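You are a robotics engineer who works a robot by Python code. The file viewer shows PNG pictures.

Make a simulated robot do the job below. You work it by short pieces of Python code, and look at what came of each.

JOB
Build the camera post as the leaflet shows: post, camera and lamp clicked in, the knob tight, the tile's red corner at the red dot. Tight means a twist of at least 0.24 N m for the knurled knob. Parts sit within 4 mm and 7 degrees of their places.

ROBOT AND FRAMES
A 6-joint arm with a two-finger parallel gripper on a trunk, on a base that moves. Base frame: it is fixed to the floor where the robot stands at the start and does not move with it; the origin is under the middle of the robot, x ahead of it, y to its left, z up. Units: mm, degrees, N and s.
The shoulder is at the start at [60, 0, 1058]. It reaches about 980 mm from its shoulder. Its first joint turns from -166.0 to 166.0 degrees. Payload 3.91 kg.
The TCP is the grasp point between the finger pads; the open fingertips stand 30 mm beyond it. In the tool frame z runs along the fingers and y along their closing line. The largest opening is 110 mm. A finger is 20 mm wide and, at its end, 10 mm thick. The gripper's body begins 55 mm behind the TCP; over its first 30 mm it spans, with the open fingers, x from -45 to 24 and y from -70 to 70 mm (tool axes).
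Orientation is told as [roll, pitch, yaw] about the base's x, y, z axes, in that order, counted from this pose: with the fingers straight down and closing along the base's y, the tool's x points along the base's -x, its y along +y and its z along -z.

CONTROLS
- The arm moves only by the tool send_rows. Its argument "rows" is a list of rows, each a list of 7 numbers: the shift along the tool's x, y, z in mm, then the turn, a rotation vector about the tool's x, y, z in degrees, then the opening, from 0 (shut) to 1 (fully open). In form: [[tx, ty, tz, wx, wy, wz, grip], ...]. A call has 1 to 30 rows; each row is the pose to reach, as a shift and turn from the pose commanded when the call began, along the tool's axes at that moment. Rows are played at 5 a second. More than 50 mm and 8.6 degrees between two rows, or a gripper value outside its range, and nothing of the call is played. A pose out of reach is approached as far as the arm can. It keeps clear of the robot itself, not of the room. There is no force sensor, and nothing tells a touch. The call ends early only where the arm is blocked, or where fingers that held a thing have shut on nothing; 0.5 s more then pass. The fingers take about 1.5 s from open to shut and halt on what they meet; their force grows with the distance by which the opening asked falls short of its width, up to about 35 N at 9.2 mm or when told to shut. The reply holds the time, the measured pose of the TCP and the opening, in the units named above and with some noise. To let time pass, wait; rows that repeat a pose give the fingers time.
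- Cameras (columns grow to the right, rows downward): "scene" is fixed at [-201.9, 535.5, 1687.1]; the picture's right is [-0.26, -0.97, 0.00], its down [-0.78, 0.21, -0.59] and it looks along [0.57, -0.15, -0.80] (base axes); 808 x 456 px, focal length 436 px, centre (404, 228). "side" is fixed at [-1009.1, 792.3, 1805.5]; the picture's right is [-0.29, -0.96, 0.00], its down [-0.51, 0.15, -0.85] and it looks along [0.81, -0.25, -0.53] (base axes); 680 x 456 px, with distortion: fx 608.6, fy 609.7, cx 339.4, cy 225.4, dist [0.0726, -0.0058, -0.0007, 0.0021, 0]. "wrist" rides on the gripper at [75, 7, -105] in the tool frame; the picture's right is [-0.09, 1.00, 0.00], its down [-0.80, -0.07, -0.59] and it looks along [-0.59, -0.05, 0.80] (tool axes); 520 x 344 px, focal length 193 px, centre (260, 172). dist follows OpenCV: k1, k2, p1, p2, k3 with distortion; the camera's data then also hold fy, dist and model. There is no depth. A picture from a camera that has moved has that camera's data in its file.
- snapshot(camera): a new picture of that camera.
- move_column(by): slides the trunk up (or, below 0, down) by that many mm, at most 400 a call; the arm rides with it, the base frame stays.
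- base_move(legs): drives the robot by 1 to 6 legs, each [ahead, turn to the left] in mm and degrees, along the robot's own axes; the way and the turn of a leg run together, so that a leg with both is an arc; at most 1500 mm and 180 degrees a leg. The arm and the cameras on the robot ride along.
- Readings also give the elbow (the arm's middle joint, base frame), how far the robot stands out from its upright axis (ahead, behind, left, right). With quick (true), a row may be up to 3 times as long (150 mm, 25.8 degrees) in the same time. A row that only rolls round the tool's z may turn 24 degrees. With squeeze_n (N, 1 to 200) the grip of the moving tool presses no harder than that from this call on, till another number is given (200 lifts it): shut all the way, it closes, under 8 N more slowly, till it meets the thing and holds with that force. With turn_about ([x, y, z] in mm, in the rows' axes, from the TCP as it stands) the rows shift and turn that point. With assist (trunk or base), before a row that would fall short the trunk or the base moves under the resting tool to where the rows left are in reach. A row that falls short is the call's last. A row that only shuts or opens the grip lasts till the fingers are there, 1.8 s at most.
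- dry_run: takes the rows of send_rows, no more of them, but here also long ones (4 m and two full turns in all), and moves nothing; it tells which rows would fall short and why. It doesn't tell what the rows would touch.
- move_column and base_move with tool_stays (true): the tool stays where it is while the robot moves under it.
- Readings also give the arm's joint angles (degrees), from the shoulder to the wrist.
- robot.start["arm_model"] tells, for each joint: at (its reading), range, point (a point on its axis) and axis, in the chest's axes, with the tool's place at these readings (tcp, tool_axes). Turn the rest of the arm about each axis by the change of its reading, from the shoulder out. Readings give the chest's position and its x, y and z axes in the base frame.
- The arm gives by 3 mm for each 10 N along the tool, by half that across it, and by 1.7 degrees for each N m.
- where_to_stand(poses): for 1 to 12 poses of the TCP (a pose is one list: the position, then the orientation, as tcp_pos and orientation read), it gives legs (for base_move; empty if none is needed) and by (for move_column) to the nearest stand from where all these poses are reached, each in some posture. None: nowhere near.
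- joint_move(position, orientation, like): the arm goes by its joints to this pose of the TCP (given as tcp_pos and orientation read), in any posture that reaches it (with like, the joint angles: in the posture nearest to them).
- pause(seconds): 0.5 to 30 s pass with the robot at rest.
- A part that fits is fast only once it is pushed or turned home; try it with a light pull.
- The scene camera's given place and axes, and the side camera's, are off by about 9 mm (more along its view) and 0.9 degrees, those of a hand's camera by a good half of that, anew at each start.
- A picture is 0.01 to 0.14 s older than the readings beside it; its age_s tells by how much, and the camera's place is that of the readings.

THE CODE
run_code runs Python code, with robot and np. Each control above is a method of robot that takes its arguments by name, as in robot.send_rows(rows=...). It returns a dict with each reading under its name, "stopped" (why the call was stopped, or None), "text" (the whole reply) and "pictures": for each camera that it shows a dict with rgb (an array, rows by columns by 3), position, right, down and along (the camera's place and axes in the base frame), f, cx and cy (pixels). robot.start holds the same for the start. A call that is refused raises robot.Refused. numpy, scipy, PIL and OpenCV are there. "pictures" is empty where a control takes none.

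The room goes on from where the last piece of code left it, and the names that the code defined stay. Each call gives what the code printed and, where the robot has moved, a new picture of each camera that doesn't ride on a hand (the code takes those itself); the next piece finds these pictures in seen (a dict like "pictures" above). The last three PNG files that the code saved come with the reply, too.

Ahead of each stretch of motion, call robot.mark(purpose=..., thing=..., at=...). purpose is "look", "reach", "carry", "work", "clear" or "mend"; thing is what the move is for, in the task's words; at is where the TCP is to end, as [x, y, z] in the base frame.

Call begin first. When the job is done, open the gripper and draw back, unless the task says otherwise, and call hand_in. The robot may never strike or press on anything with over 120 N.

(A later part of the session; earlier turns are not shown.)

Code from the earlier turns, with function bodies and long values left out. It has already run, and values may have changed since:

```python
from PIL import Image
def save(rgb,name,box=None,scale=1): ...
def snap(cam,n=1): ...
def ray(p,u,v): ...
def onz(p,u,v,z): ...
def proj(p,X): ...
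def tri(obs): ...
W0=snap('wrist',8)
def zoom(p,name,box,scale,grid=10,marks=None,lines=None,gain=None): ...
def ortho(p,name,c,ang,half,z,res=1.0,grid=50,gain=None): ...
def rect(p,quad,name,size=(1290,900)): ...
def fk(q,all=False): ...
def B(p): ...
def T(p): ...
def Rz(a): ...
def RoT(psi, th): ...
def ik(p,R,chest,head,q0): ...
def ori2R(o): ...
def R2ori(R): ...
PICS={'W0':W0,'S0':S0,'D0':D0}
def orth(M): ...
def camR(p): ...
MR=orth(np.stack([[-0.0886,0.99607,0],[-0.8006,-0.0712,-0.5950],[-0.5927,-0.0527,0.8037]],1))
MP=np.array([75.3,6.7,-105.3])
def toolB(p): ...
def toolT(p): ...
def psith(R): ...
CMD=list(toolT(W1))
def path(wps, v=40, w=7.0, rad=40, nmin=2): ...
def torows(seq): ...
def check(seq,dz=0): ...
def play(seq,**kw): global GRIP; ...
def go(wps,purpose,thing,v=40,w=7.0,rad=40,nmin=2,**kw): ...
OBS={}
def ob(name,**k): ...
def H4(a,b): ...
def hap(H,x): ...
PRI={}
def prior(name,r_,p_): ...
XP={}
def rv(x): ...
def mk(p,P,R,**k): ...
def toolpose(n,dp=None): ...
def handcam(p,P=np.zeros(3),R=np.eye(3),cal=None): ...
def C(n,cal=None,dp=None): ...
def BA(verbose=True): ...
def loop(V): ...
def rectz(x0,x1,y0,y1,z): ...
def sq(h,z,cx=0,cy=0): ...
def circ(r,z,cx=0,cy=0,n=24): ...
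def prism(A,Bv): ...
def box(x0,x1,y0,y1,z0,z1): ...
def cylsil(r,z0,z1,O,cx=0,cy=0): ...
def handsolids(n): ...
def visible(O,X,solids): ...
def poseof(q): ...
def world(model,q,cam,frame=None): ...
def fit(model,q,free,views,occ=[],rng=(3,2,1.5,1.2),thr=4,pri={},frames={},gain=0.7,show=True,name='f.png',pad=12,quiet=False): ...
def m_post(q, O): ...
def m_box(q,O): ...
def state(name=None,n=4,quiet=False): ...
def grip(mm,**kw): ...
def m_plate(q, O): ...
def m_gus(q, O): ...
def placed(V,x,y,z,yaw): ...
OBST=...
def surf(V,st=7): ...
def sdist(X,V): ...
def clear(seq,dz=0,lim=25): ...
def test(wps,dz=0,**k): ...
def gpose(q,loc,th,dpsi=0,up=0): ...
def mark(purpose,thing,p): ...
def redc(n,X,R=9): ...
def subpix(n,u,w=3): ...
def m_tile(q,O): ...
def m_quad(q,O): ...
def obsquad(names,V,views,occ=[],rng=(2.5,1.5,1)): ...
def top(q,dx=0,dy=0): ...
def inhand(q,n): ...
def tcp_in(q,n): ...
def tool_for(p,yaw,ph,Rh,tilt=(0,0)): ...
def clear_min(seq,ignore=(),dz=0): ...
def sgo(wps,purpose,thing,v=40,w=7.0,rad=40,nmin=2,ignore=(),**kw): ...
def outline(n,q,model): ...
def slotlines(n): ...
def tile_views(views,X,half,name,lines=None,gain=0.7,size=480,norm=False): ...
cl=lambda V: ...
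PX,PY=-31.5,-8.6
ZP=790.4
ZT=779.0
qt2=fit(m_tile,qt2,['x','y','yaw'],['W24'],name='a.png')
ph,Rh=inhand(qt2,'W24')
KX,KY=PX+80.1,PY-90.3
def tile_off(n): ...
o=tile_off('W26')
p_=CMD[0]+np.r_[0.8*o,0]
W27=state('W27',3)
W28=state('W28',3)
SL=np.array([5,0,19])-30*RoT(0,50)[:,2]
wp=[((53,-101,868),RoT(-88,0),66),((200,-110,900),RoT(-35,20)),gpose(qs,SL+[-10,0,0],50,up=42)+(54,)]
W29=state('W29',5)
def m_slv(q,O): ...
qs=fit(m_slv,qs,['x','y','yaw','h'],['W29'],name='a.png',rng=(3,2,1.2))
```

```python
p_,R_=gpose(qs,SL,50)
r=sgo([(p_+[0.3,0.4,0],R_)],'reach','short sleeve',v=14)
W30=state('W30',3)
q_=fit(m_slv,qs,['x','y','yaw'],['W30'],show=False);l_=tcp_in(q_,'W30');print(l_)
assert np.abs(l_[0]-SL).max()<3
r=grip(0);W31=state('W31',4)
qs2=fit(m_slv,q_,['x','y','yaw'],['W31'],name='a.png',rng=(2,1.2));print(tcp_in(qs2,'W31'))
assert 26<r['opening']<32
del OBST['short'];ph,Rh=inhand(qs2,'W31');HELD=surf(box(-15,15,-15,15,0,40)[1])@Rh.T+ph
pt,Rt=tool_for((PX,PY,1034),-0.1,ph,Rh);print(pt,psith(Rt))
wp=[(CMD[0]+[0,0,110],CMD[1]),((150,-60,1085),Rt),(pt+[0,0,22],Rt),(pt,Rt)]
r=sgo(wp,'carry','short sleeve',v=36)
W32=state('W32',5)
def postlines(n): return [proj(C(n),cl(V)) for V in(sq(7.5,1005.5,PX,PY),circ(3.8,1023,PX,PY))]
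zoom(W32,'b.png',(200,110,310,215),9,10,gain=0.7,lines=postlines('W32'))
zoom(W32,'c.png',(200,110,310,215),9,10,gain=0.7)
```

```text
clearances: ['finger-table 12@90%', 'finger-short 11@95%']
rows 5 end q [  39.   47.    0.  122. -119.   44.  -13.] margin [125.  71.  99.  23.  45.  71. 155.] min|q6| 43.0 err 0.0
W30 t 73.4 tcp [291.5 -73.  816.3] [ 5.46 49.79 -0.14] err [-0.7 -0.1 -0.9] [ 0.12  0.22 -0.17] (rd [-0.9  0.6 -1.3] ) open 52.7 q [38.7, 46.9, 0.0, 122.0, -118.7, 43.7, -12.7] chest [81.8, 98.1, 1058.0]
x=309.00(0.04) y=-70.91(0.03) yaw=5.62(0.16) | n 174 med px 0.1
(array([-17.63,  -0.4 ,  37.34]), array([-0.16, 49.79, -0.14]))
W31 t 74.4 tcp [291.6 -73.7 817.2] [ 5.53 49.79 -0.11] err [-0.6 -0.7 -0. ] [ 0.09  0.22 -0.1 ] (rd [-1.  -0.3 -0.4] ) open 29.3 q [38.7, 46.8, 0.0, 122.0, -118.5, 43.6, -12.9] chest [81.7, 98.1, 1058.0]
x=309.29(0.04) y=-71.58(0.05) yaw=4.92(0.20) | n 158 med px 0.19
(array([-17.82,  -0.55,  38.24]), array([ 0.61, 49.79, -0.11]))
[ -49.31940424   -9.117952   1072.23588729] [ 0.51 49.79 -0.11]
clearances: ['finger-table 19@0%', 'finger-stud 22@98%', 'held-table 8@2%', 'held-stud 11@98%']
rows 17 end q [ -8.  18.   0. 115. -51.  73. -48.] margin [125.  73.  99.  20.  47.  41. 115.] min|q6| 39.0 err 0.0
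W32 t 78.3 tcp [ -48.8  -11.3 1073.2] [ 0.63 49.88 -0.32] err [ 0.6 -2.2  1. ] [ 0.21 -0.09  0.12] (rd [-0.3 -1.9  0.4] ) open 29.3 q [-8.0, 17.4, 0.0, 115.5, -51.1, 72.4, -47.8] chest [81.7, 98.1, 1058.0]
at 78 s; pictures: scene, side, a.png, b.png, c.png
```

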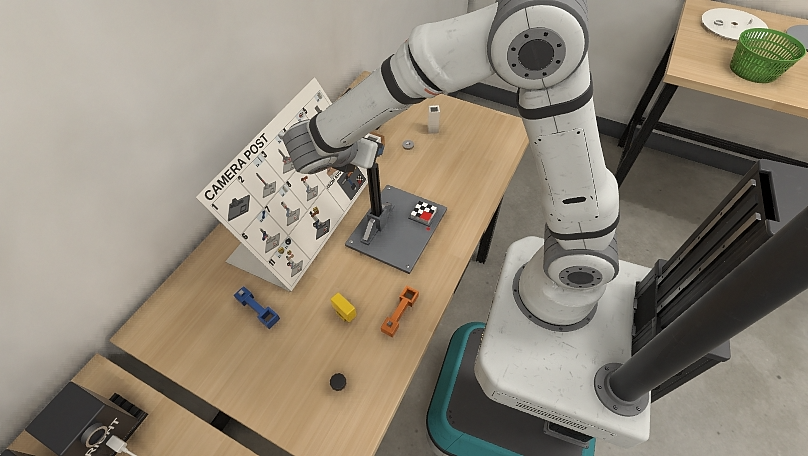

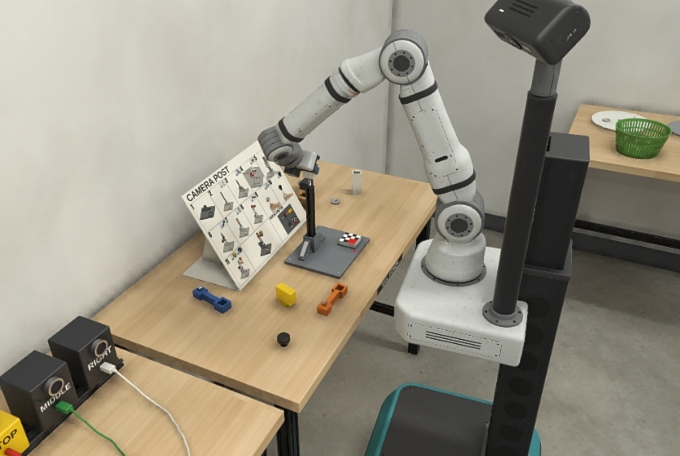

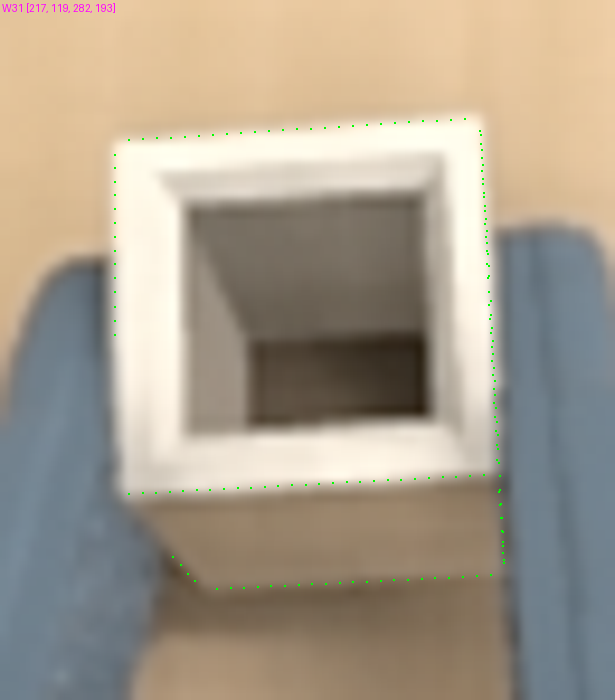

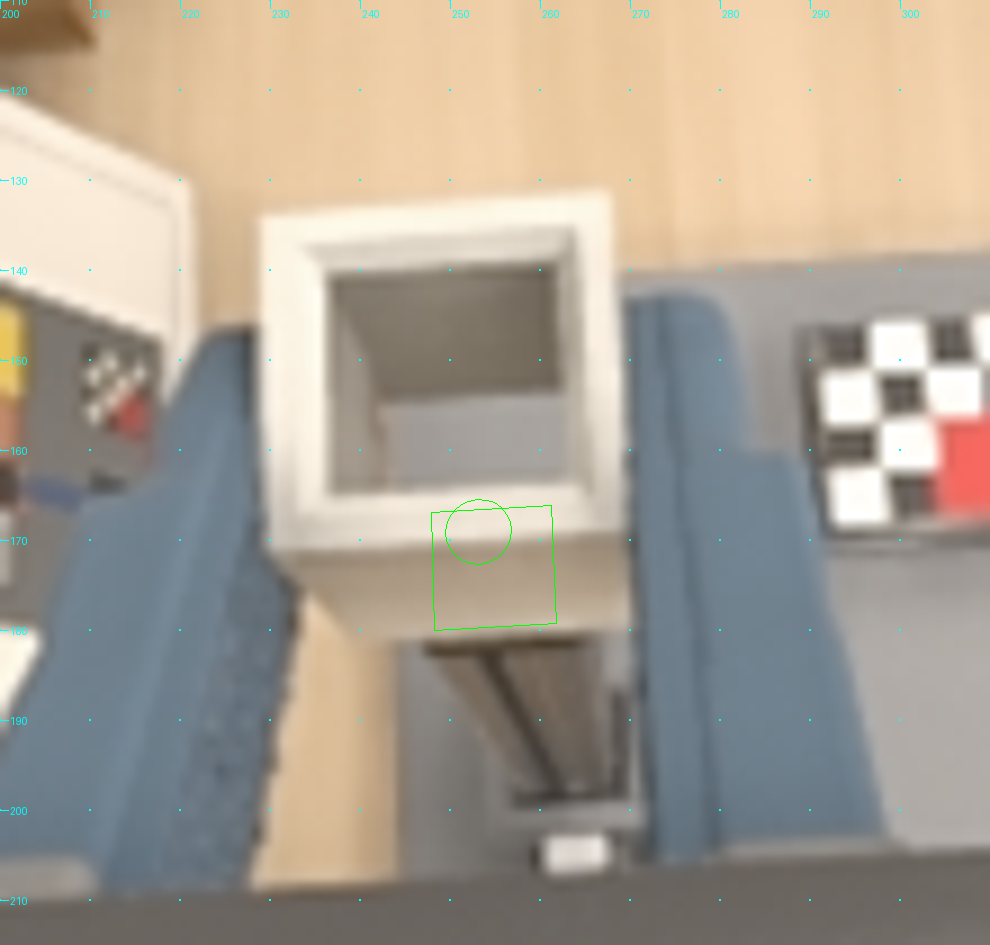

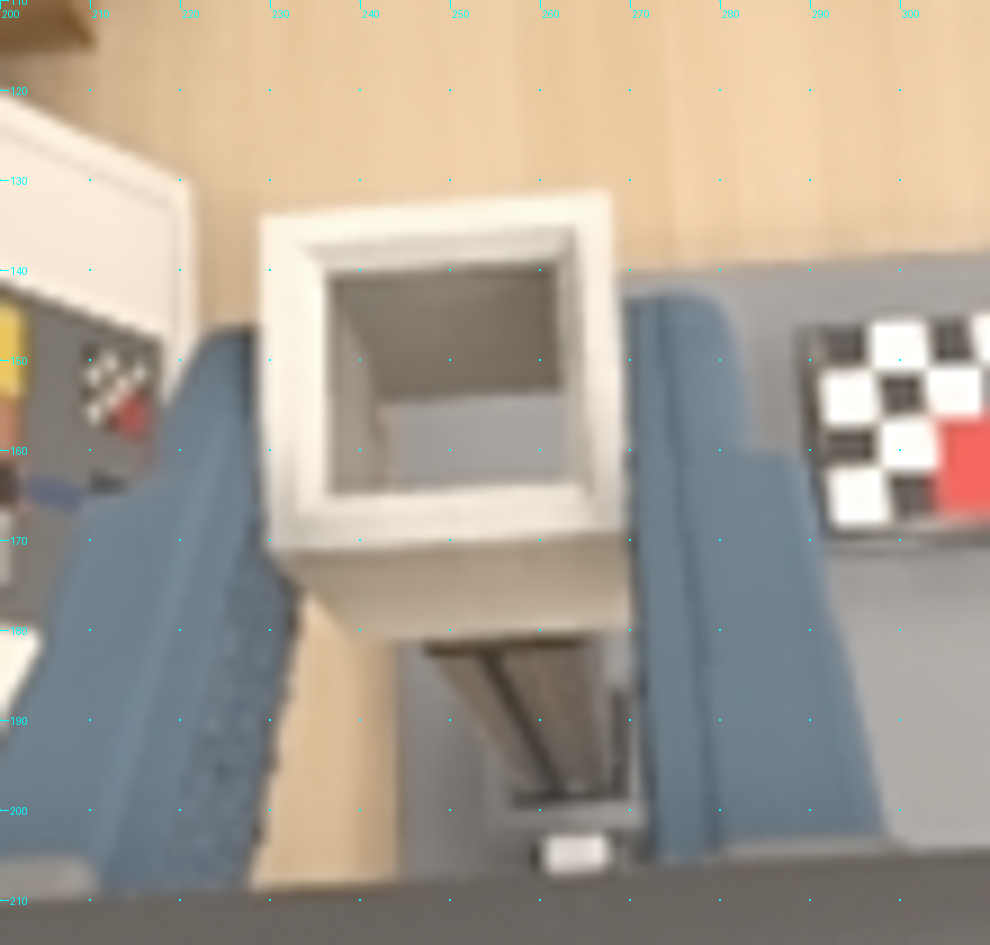

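```python
for uv in [(246.3,183),(265.3,182.2)]: print(onz(C('W32'),*uv,1001).round(1))
Rs_=RoT(0.1,49.75)
mark('carry','short sleeve',(PX-17.8,PY,880))
r=go([((-49.0,-8.0,1047),Rs_)],None,None,v=8)
W33=state('W33',4);P,R=toolpose('W33');print('sleeve foot',P+R@ph)
zoom(W33,'b.png',(215,120,285,205),11,10,gain=0.7,lines=postlines('W33'))
zoom(W33,'c.png',(215,120,285,205),11,10,gain=0.7)
```

```text
[ -41.4    1.7 1001. ]
[ -41.6  -19.6 1001. ]
rows 5 end q [ -8.  20.   0. 116. -52.  71. -45.] margin [156.  98.  99.  31. 112.  43. 124.] min|q6| 71.0 err 0.0
W33 t 79.8 tcp [ -47.6   -8.7 1047.4] [ 0.04 49.45 -0.08] err [ 1.4 -0.7  0.4] [ 0.08  0.3  -0.06] (rd [ 0.5 -0.3  0.8] ) open 29.3 q [-7.7, 20.0, 0.0, 116.1, -51.5, 70.3, -45.4] chest [81.7, 98.1, 1058.0]
sleeve foot [ -30.04666422   -8.31573026 1009.03807213]
at 80 s; pictures: scene, side, b.png, c.png
```

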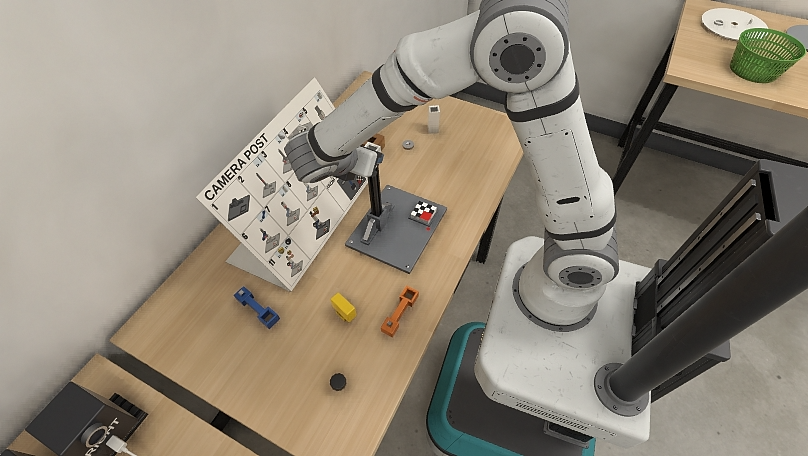

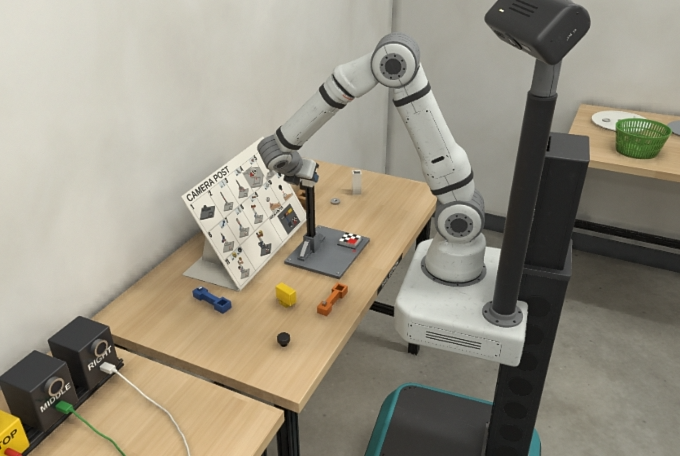

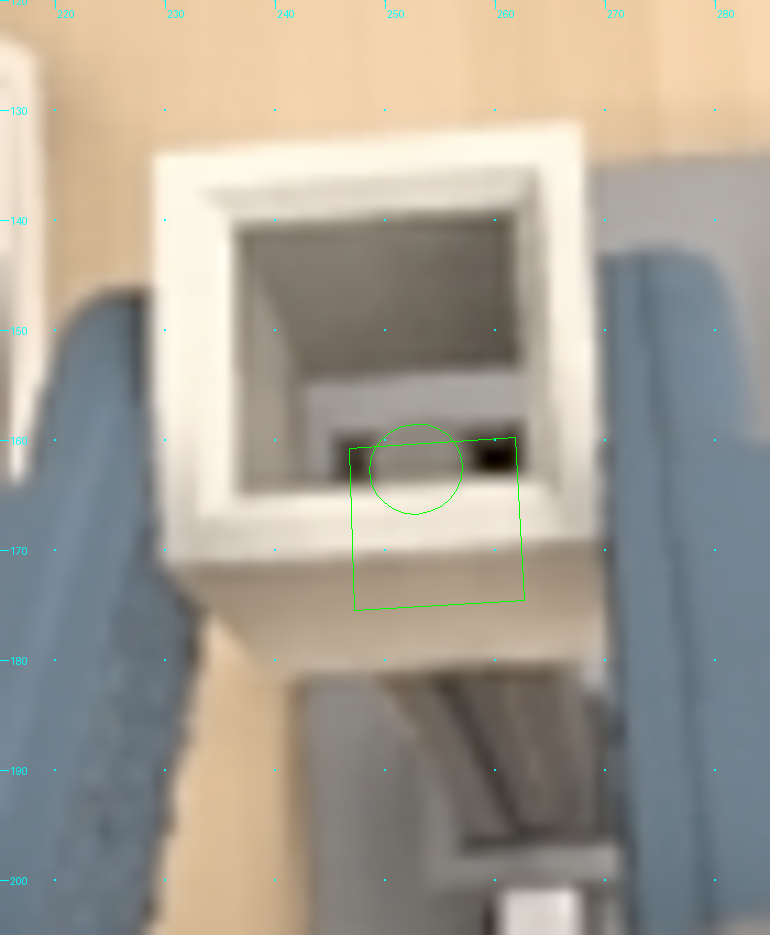

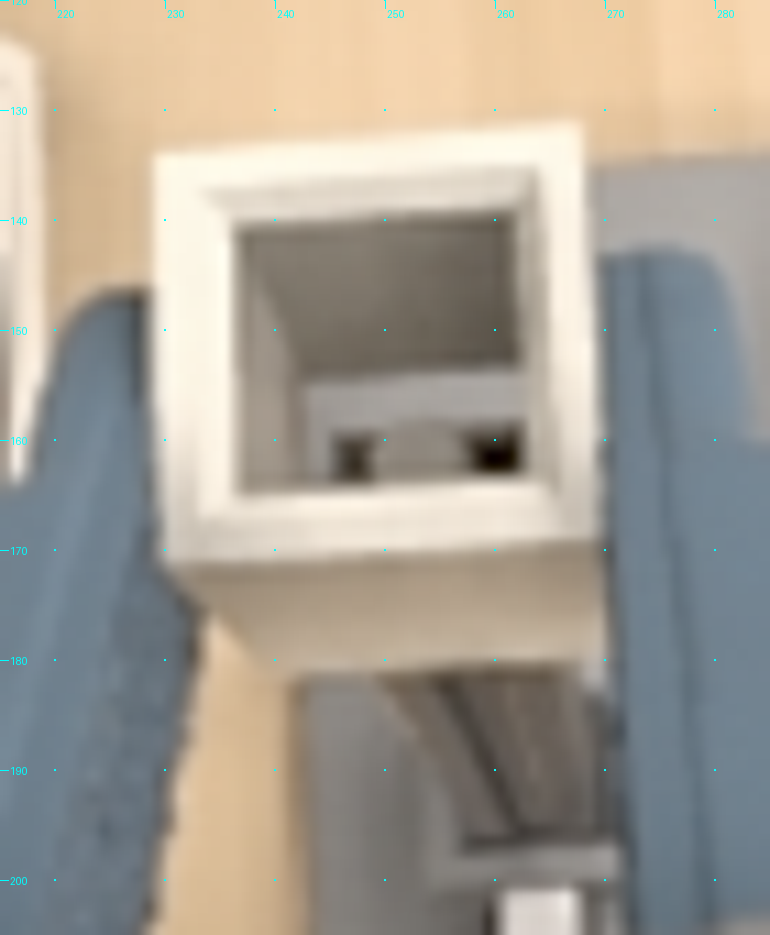

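```python
Rs_=RoT(0.1,49.9)
r=go([((-49.7,-8.0,1044),Rs_),((-49.5,-8.0,1022),Rs_)],None,None,v=7,rad=2)
state('W34',2);e=PRI['W34'][0]-CMD[0]
assert e[2]<2.5
r=sgo([((-49.2,-8.0,886),Rs_)],None,None,v=18,ignore=('held-post','held-stud','held-socket'))
state('W35',2);e=PRI['W35'][0]-CMD[0]
assert e[2]<3
r=go([((-49.2,-8.0,878.5),Rs_)],None,None,v=5)
W36=state('W36',3);P,R=toolpose('W36');print('sleeve foot',P+R@ph)
zoom(W36,'w.png',(0,0,520,230),2.8,20)
D36=PICS['D36']=snap('side',4);zoom(D36,'c.png',(265,170,345,275),9,10,gain=0.7)
```

```text
rows 6 end q [ -8.  23.   0. 117. -53.  68. -42.] margin [156.  95.  99.  30. 111.  45. 127.] min|q6| 68.0 err 0.0
W34 t 81.4 tcp [ -49.2   -9.8 1021. ] [ 0.03 49.7  -0.01] err [ 0.3 -1.8 -1. ] [ 0.01  0.2  -0.07] (rd [-0.6 -2.  -1.3] ) open 29.3 q [-7.9, 22.8, 0.0, 117.2, -52.6, 68.1, -42.0] chest [81.7, 98.0, 1057.9]
clearances: ['finger-socket 19@95%', 'finger-post 4@64%', 'finger-stud 10@3%', 'held-socket 8@99%', 'held-post -7@3%', 'held-stud -1@3%', 'held-gL 16@99%', 'held-gR 15@100%']
rows 10 end q [ -8.  39.   0. 118. -60.  59. -26.] margin [156.  79.  99.  28. 104.  47. 131.] min|q6| 59.0 err 0.0
W35 t 83.8 tcp [-49.   -9.2 884.6] [-0.05 49.62  0.01] err [ 0.2 -1.2 -1.4] [-0.01  0.28 -0.15] (rd [ 0.1 -1.5 -1.6] ) open 29.3 q [-7.8, 39.1, 0.0, 118.7, -60.2, 58.2, -25.5] chest [81.6, 98.1, 1058.0]
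rows 3 end q [ -8.  40.   0. 118. -61.  58. -25.] margin [156.  78.  99.  29. 103.  57. 146.] min|q6| 58.0 err 0.0
W36 t 84.7 tcp [-49.2  -8.6 880.3] [-0.01 49.67 -0.01] err [ 0.  -0.6  1.8] [ 0.01  0.23 -0.11] (rd [ 0.1 -0.4  1.8] ) open 29.3 q [-7.9, 39.7, 0.0, 118.6, -60.4, 58.0, -24.9] chest [81.6, 98.1, 1058.0]
sleeve foot [-31.41562062  -8.33512548 842.02418047]
at 85 s; pictures: scene, side, w.png, c.png
```

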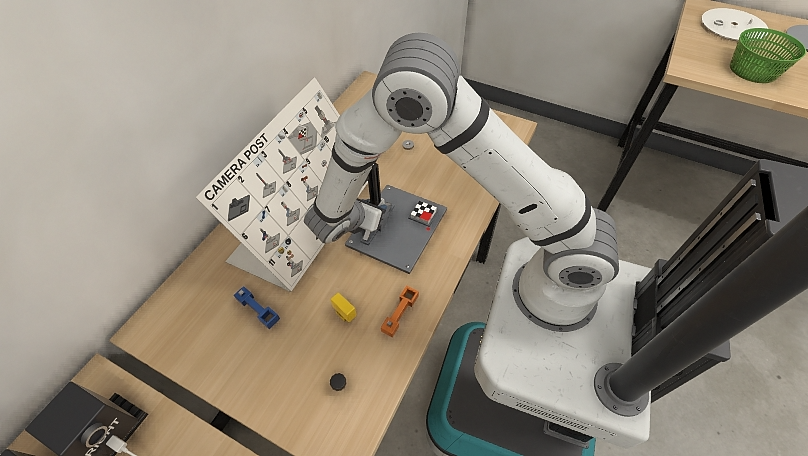

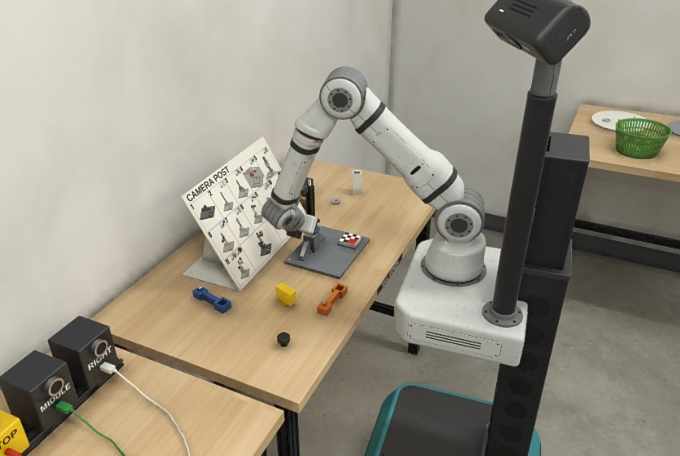

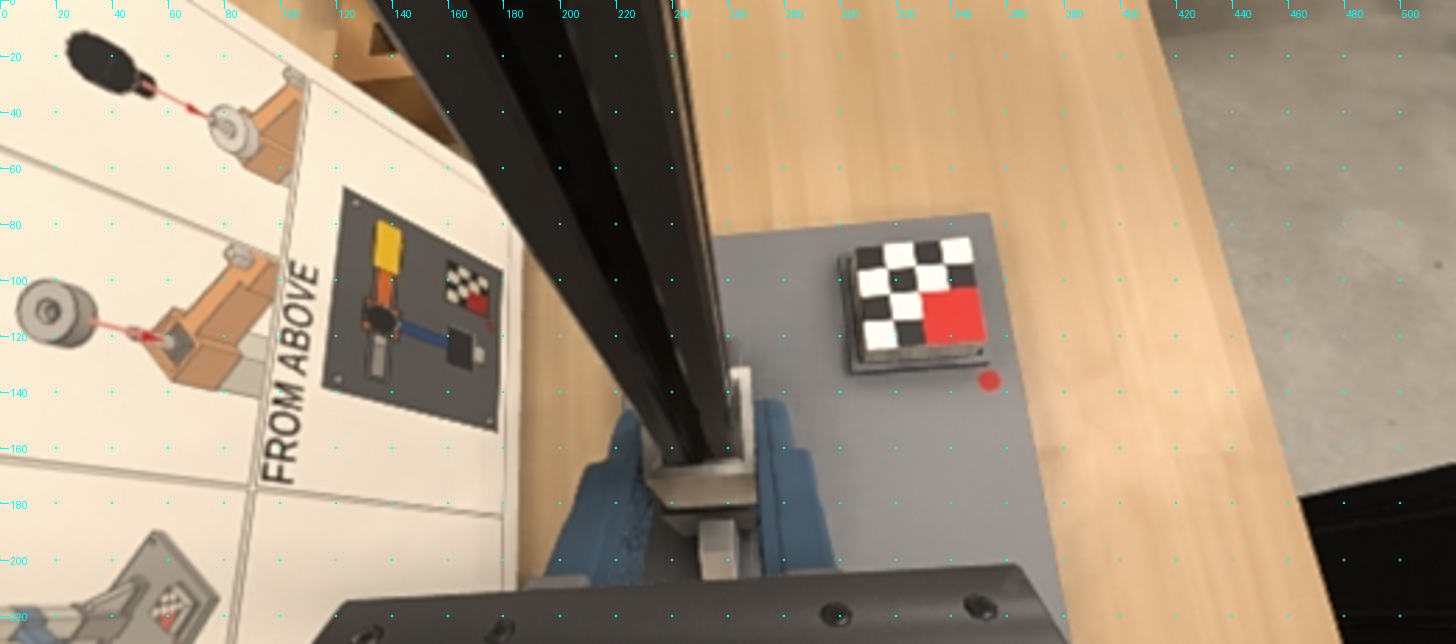

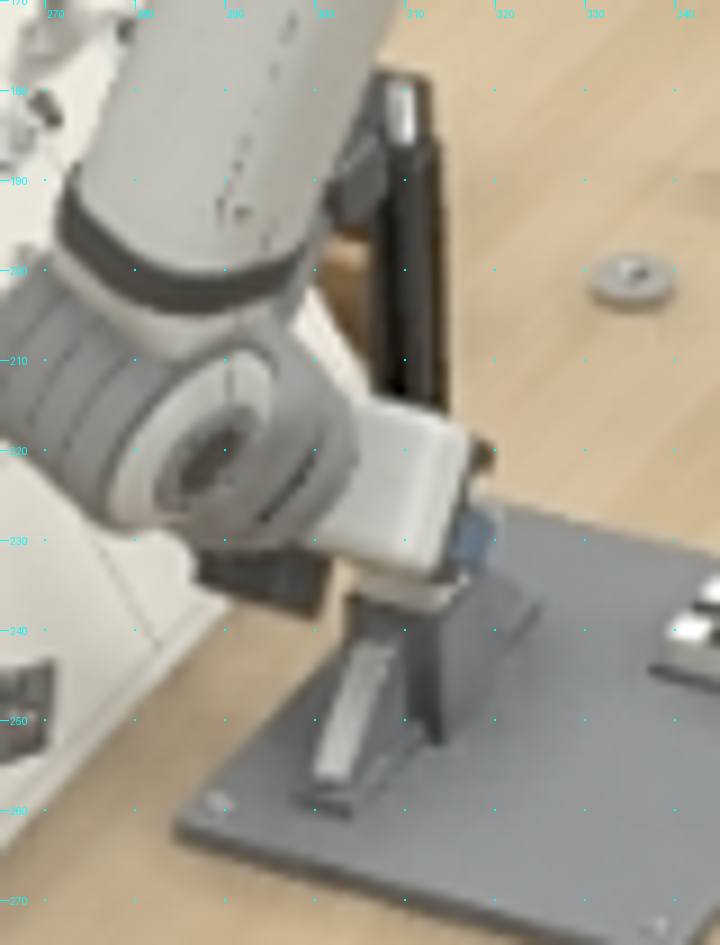

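```python
def m_arm(q,O):  # origin: foot of the ring's axis; the peg lies along -x
    h=q['h'];D=q['D'];E,S=box(-h,h,-h,h,0,q['H']);S=[S];E+=loop(sq(q['hi'],q['H']))
    e,s_=box(-D+q['e'],-h,-q['w'],q['w'],q['zb'],q['Hb']);E+=[e[0],e[2],e[4],e[6]];S.append(s_)
    e,s_=box(-D-q['e'],-D+q['e'],-q['e'],q['e'],0,q['He']);E+=e;S.append(s_)
    e,s_=box(-D-q['p'],-D+q['p'],-q['p'],q['p'],q['He'],q['He']+q['Hp']);E+=e;S.append(s_)
    return E,S
for k,(u,v,z) in dict(bluering=(269,315,801),bluepeg=(241.3,292,805),orring=(409.5,294,801),orpeg=(389.5,323,805)).items(): print(k,onz(C('S0'),u,v,z).round(1))
tile_views(['S0','D0','W1','W3','W6','W8'],(-352,122,790),85,'a.png')
tile_views(['S0','D0','W1','W18','W25','W27'],(-220,-168,790),85,'b.png')
```

```text
bluering [-361.8   81.5  801. ]
bluepeg [-345.6  169.8  805. ]
orring [-177.7 -170.6  801. ]
orpeg [-261. -164.  805.]
at 85 s; pictures: a.png, b.png
```

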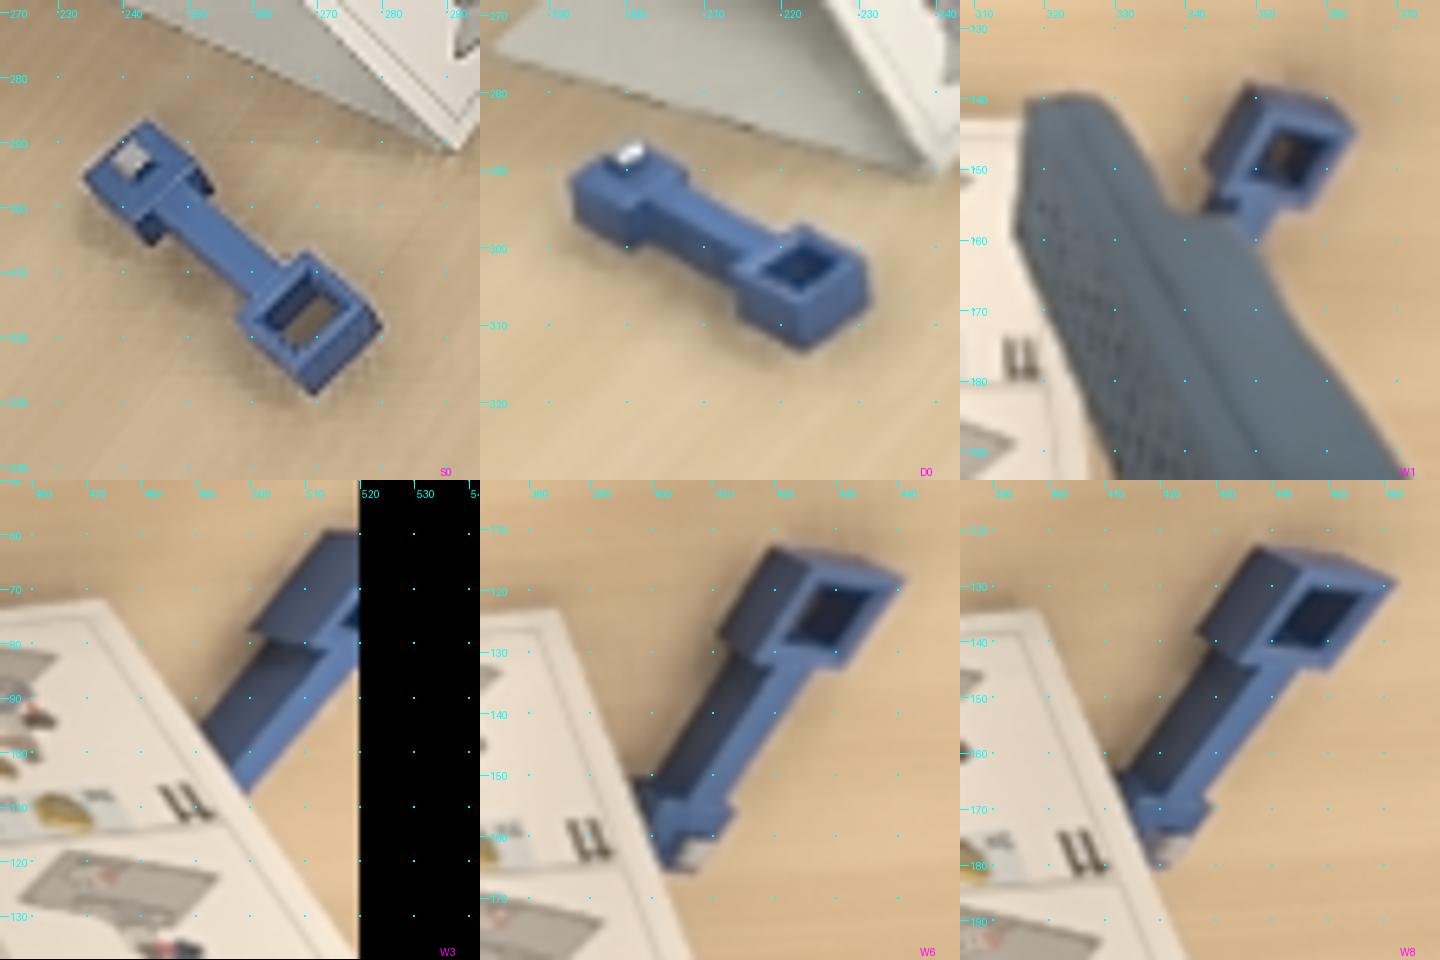

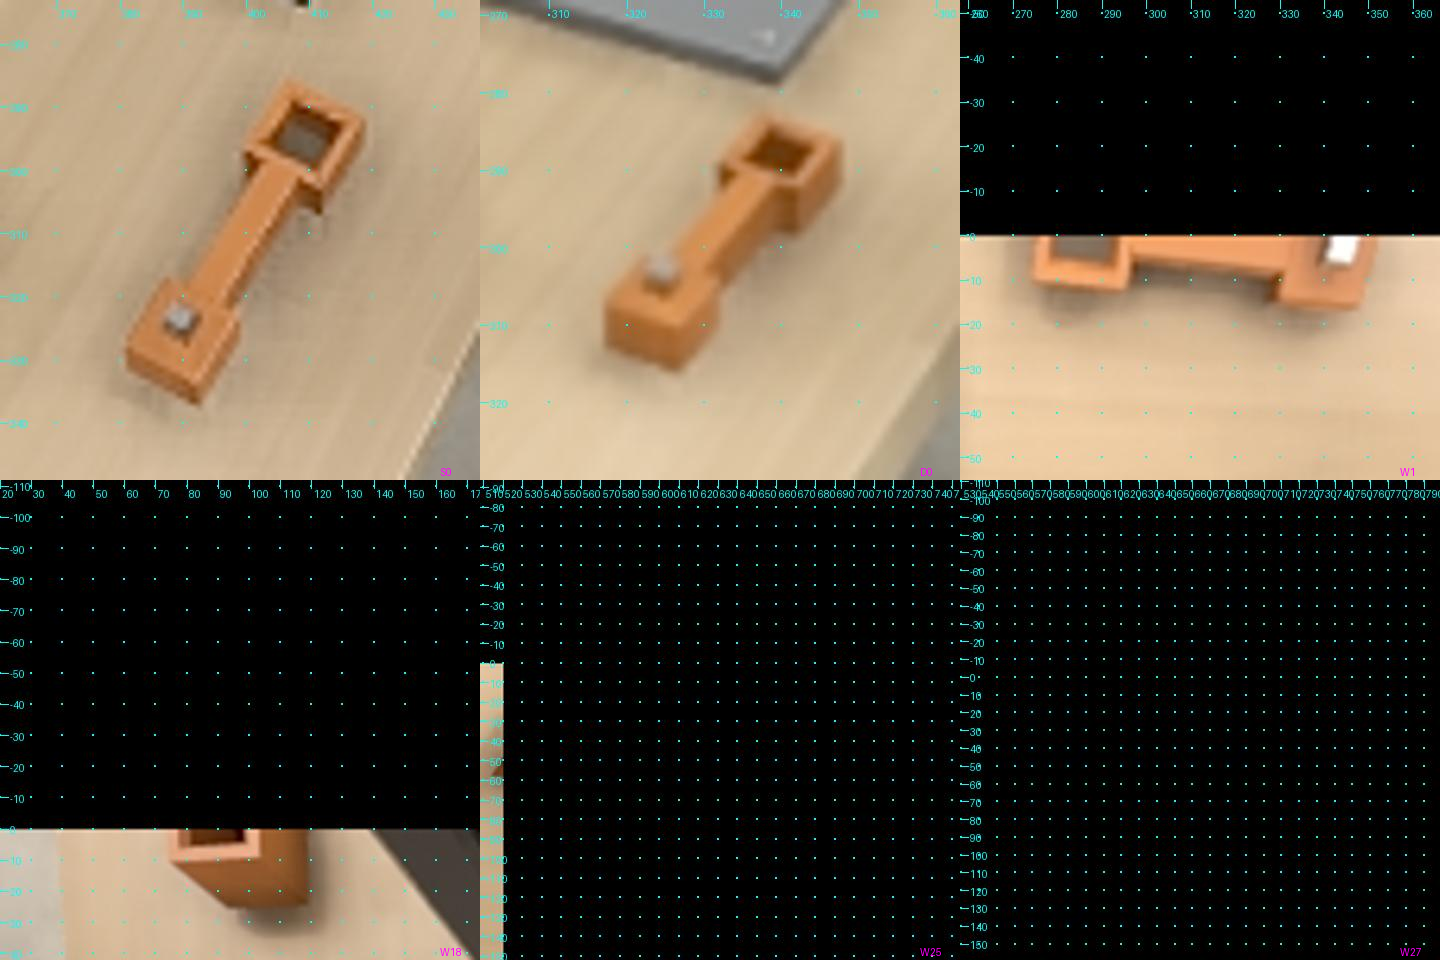

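```python
ob('leafBL',S0=(291.3,291),D0=(239,291.5),W3=(473.3,71.6),W6=(383.8,123),W8=(397.8,134))
LB=tri([(C(v),*u) for v,u in OBS['leafBL'].items()]);print('leaf BL',LB)
print('leaf TL',tri([(C('S0'),195.7,197),(C('D0'),181.3,196.3),(C('W2'),461.5,210)]),'TR',tri([(C('S0'),314.5,77.3),(C('D0'),262.7,136.5)]))
OBST['leaf']=np.array([[x,y+(x-134)*0.022,z] for x in(LB[0][0]-5,135) for y,z in((88,ZT),(232,1035),(290,ZT))])
qb=dict(x=-361.8,y=81.5,z=ZT,yaw=-100,h=16.5,hi=12,H=24,D=88,e=15,w=7,zb=0,Hb=22,He=20,p=5,Hp=8)
qb=fit(m_arm,qb,['x','y','yaw','h','H','D','e','w','Hb','He','Hp'],['S0','D0','W1','W3','W6','W8'],occ=[OBST['leaf']],name='a.png',pri=dict(Hp=2))
qo=fit(m_arm,dict(qb,x=-177.7,y=-170.6,yaw=-3.5),['x','y','yaw','D'],['S0','D0','W1','W18'],name='b.png')
```

```text
leaf BL (array([-286.7,   79.6,  783.5]), [1.6, 2.0, 1.5, 1.4, 1.8])
leaf TL (array([-289.6,  229.4, 1045.5]), [2.0, 1.6, 1.1]) TR (array([ 130. ,  239.9, 1043.3]), [1.0, 1.0])
x=-364.80(0.08) y=82.29(0.10) yaw=-101.85(0.10) h=16.00(0.07) H=20.11(0.15) D=86.61(0.24) e=14.52(0.12) w=6.74(0.09) Hb=20.29(0.15) He=20.08(0.31) Hp=9.46(0.43) | n 858 med px 0.33
x=-177.96(0.09) y=-170.05(0.08) yaw=-2.93(0.09) D=85.13(0.15) | n 560 med px 0.3
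at 85 s; pictures: a.png, b.png
```

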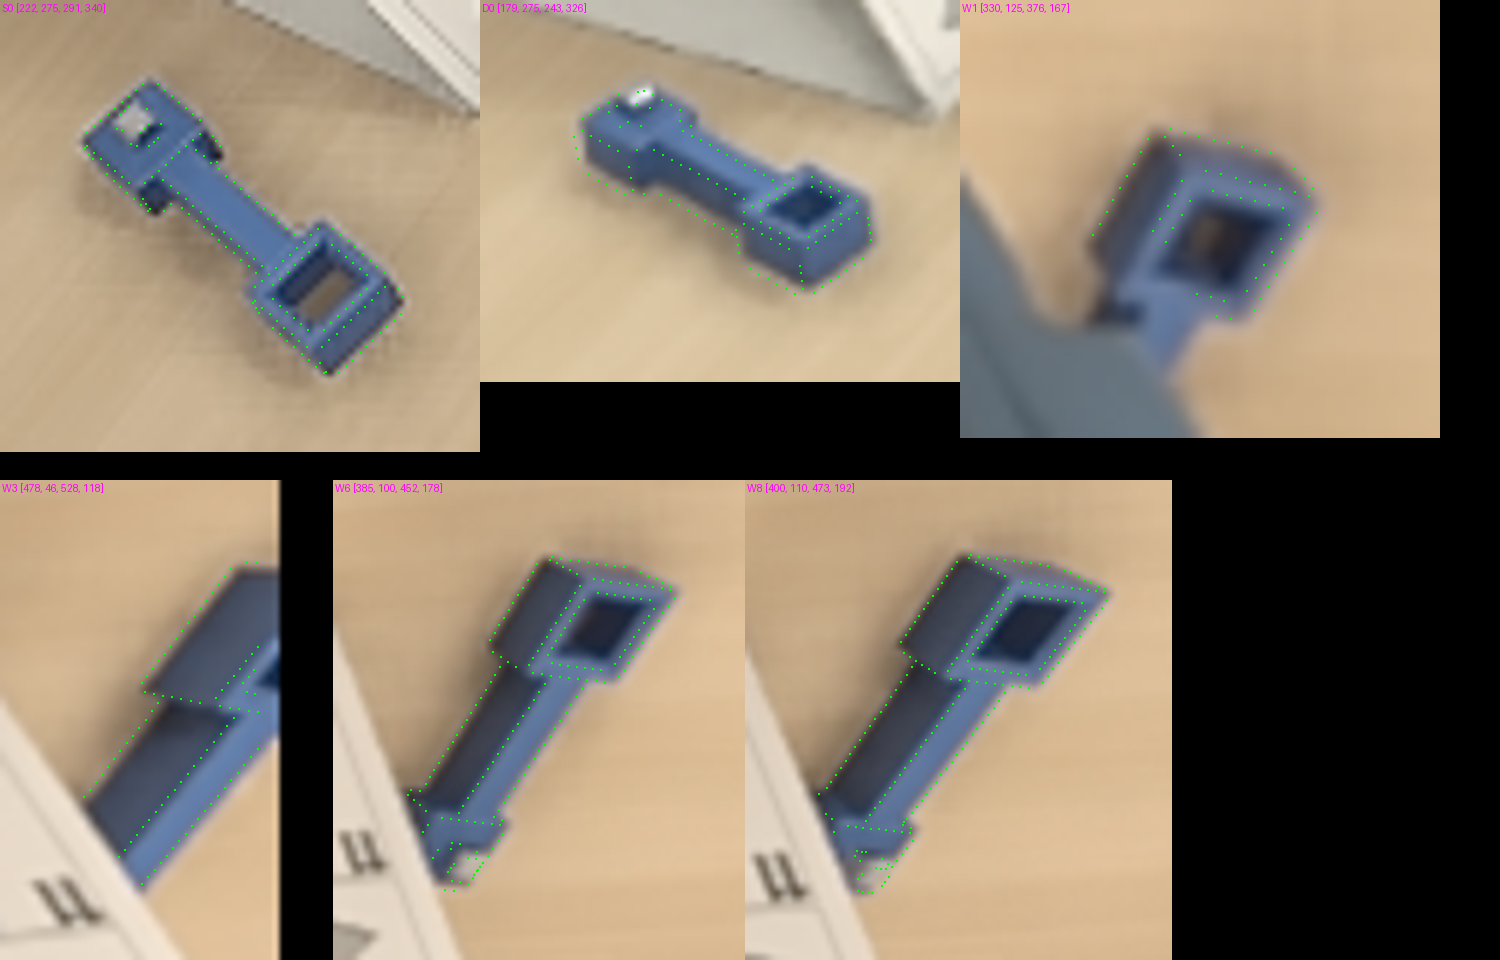

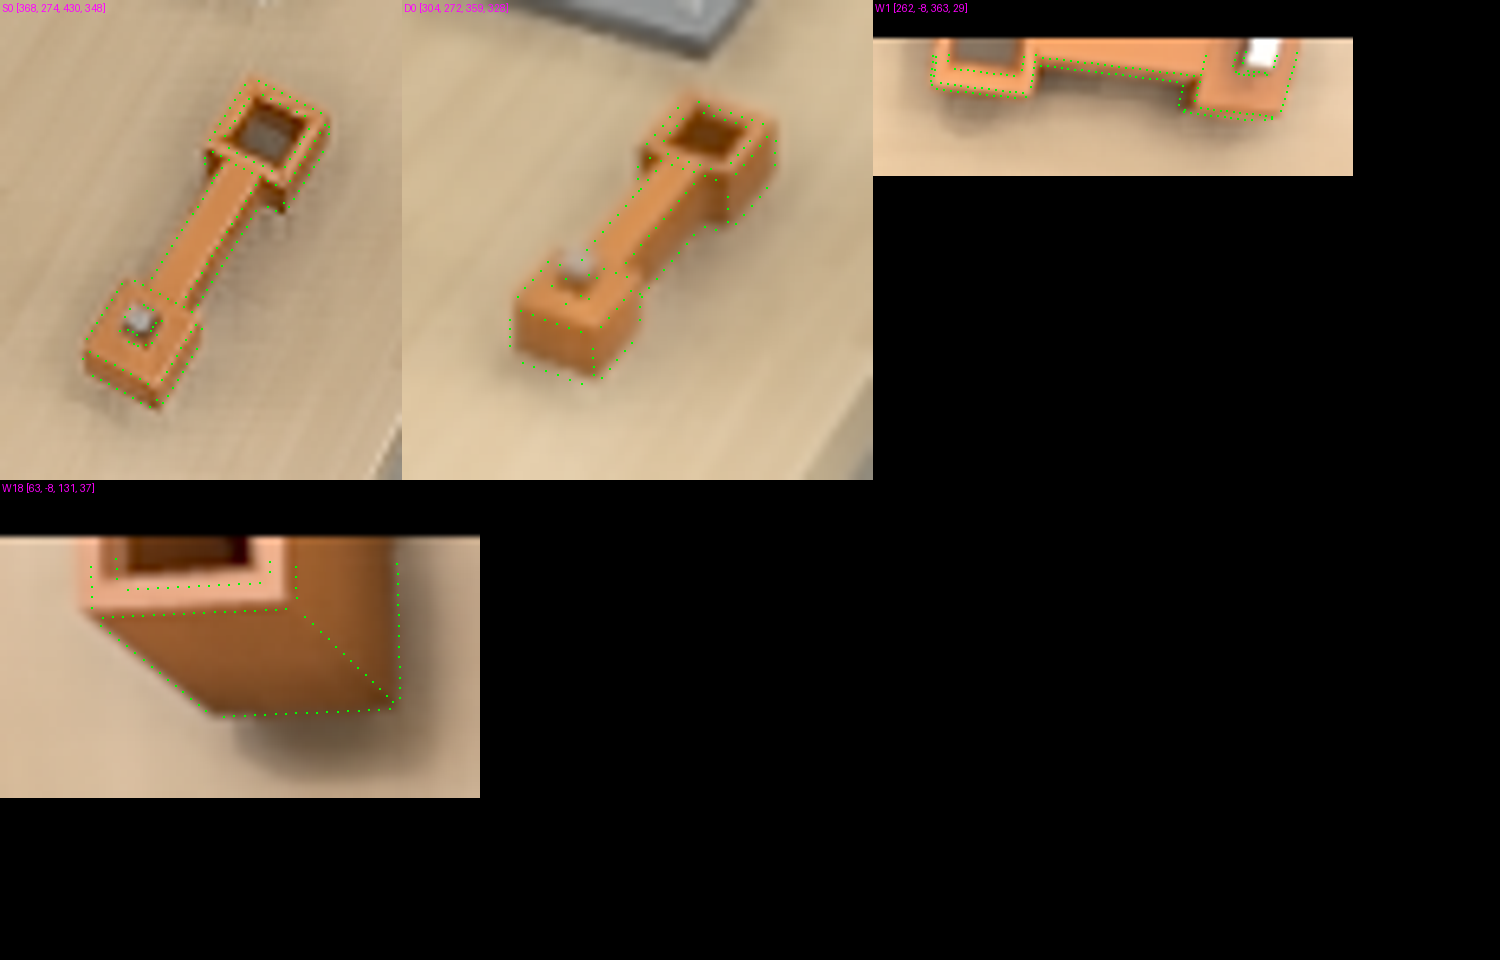

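```python
hc=handcam(W0)
def onplane(c,u,v,ax,val): o,d=ray(c,u,v);return o+d*(val-o[ax])/d[ax]
for uv in [(122,214.5),(364,201.5),(96,251),(392,240),(45,335),(428,325)]: print(uv,onplane(hc,*uv,0,24).round(1))
def toolray(v,w,u):
    c=C(v);P,R=toolpose(w);return (mk(c,R.T@(c['position']-P),R.T@np.stack([c['right'],c['down'],c['along']],1)),*u)
def handview(v,w,name,boxes,half=130,size=740):
    P,R=toolpose(w);L=[]
    for V in boxes: L+=[e@R.T+P for e in prism(V[:len(V)//2],V[len(V)//2:])[0][:(12 if len(V)==8 else len(V))]]
    tile_views([v],P+R@[10,0,-80],half,name,lines=L,size=size)
camH=box(-12,12,-12,12,-26,0)[1]@MR.T+MP
BX=[box(-24,24,-57,57,-100,-55)[1],camH,np.r_[circ(36,-100),circ(36,-150)],box(-45,-24,-20,20,-100,-65)[1]]
ims=[]
for v,w in [('S0','W0'),('D0','W0'),('S8','W8'),('D1','W1'),('D36','W36'),('S15','W15'),('D13','W13'),('D9','W9')]:
    handview(v,w,'t.bmp',BX);ims.append(Image.open('t.bmp').copy())
for k,nm in enumerate(['a.png','b.png']):
    o=Image.new('RGB',(1480,1480));[o.paste(t,(i%2*740,i//2*740)) for i,t in enumerate(ims[4*k:4*k+4])];o.save(nm)
```

```text
(122, 214.5) [ 24.  -53.2 -56.8]
(364, 201.5) [ 24.   53.4 -56.9]
(96, 251) [ 24.  -52.5 -74.7]
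(392, 240) [ 24.   54.9 -75.6]
(45, 335) [ 24.  -49.  -99.6]
(428, 325) [ 24.   50.8 -99.3]
at 85 s; pictures: a.png, b.png
```

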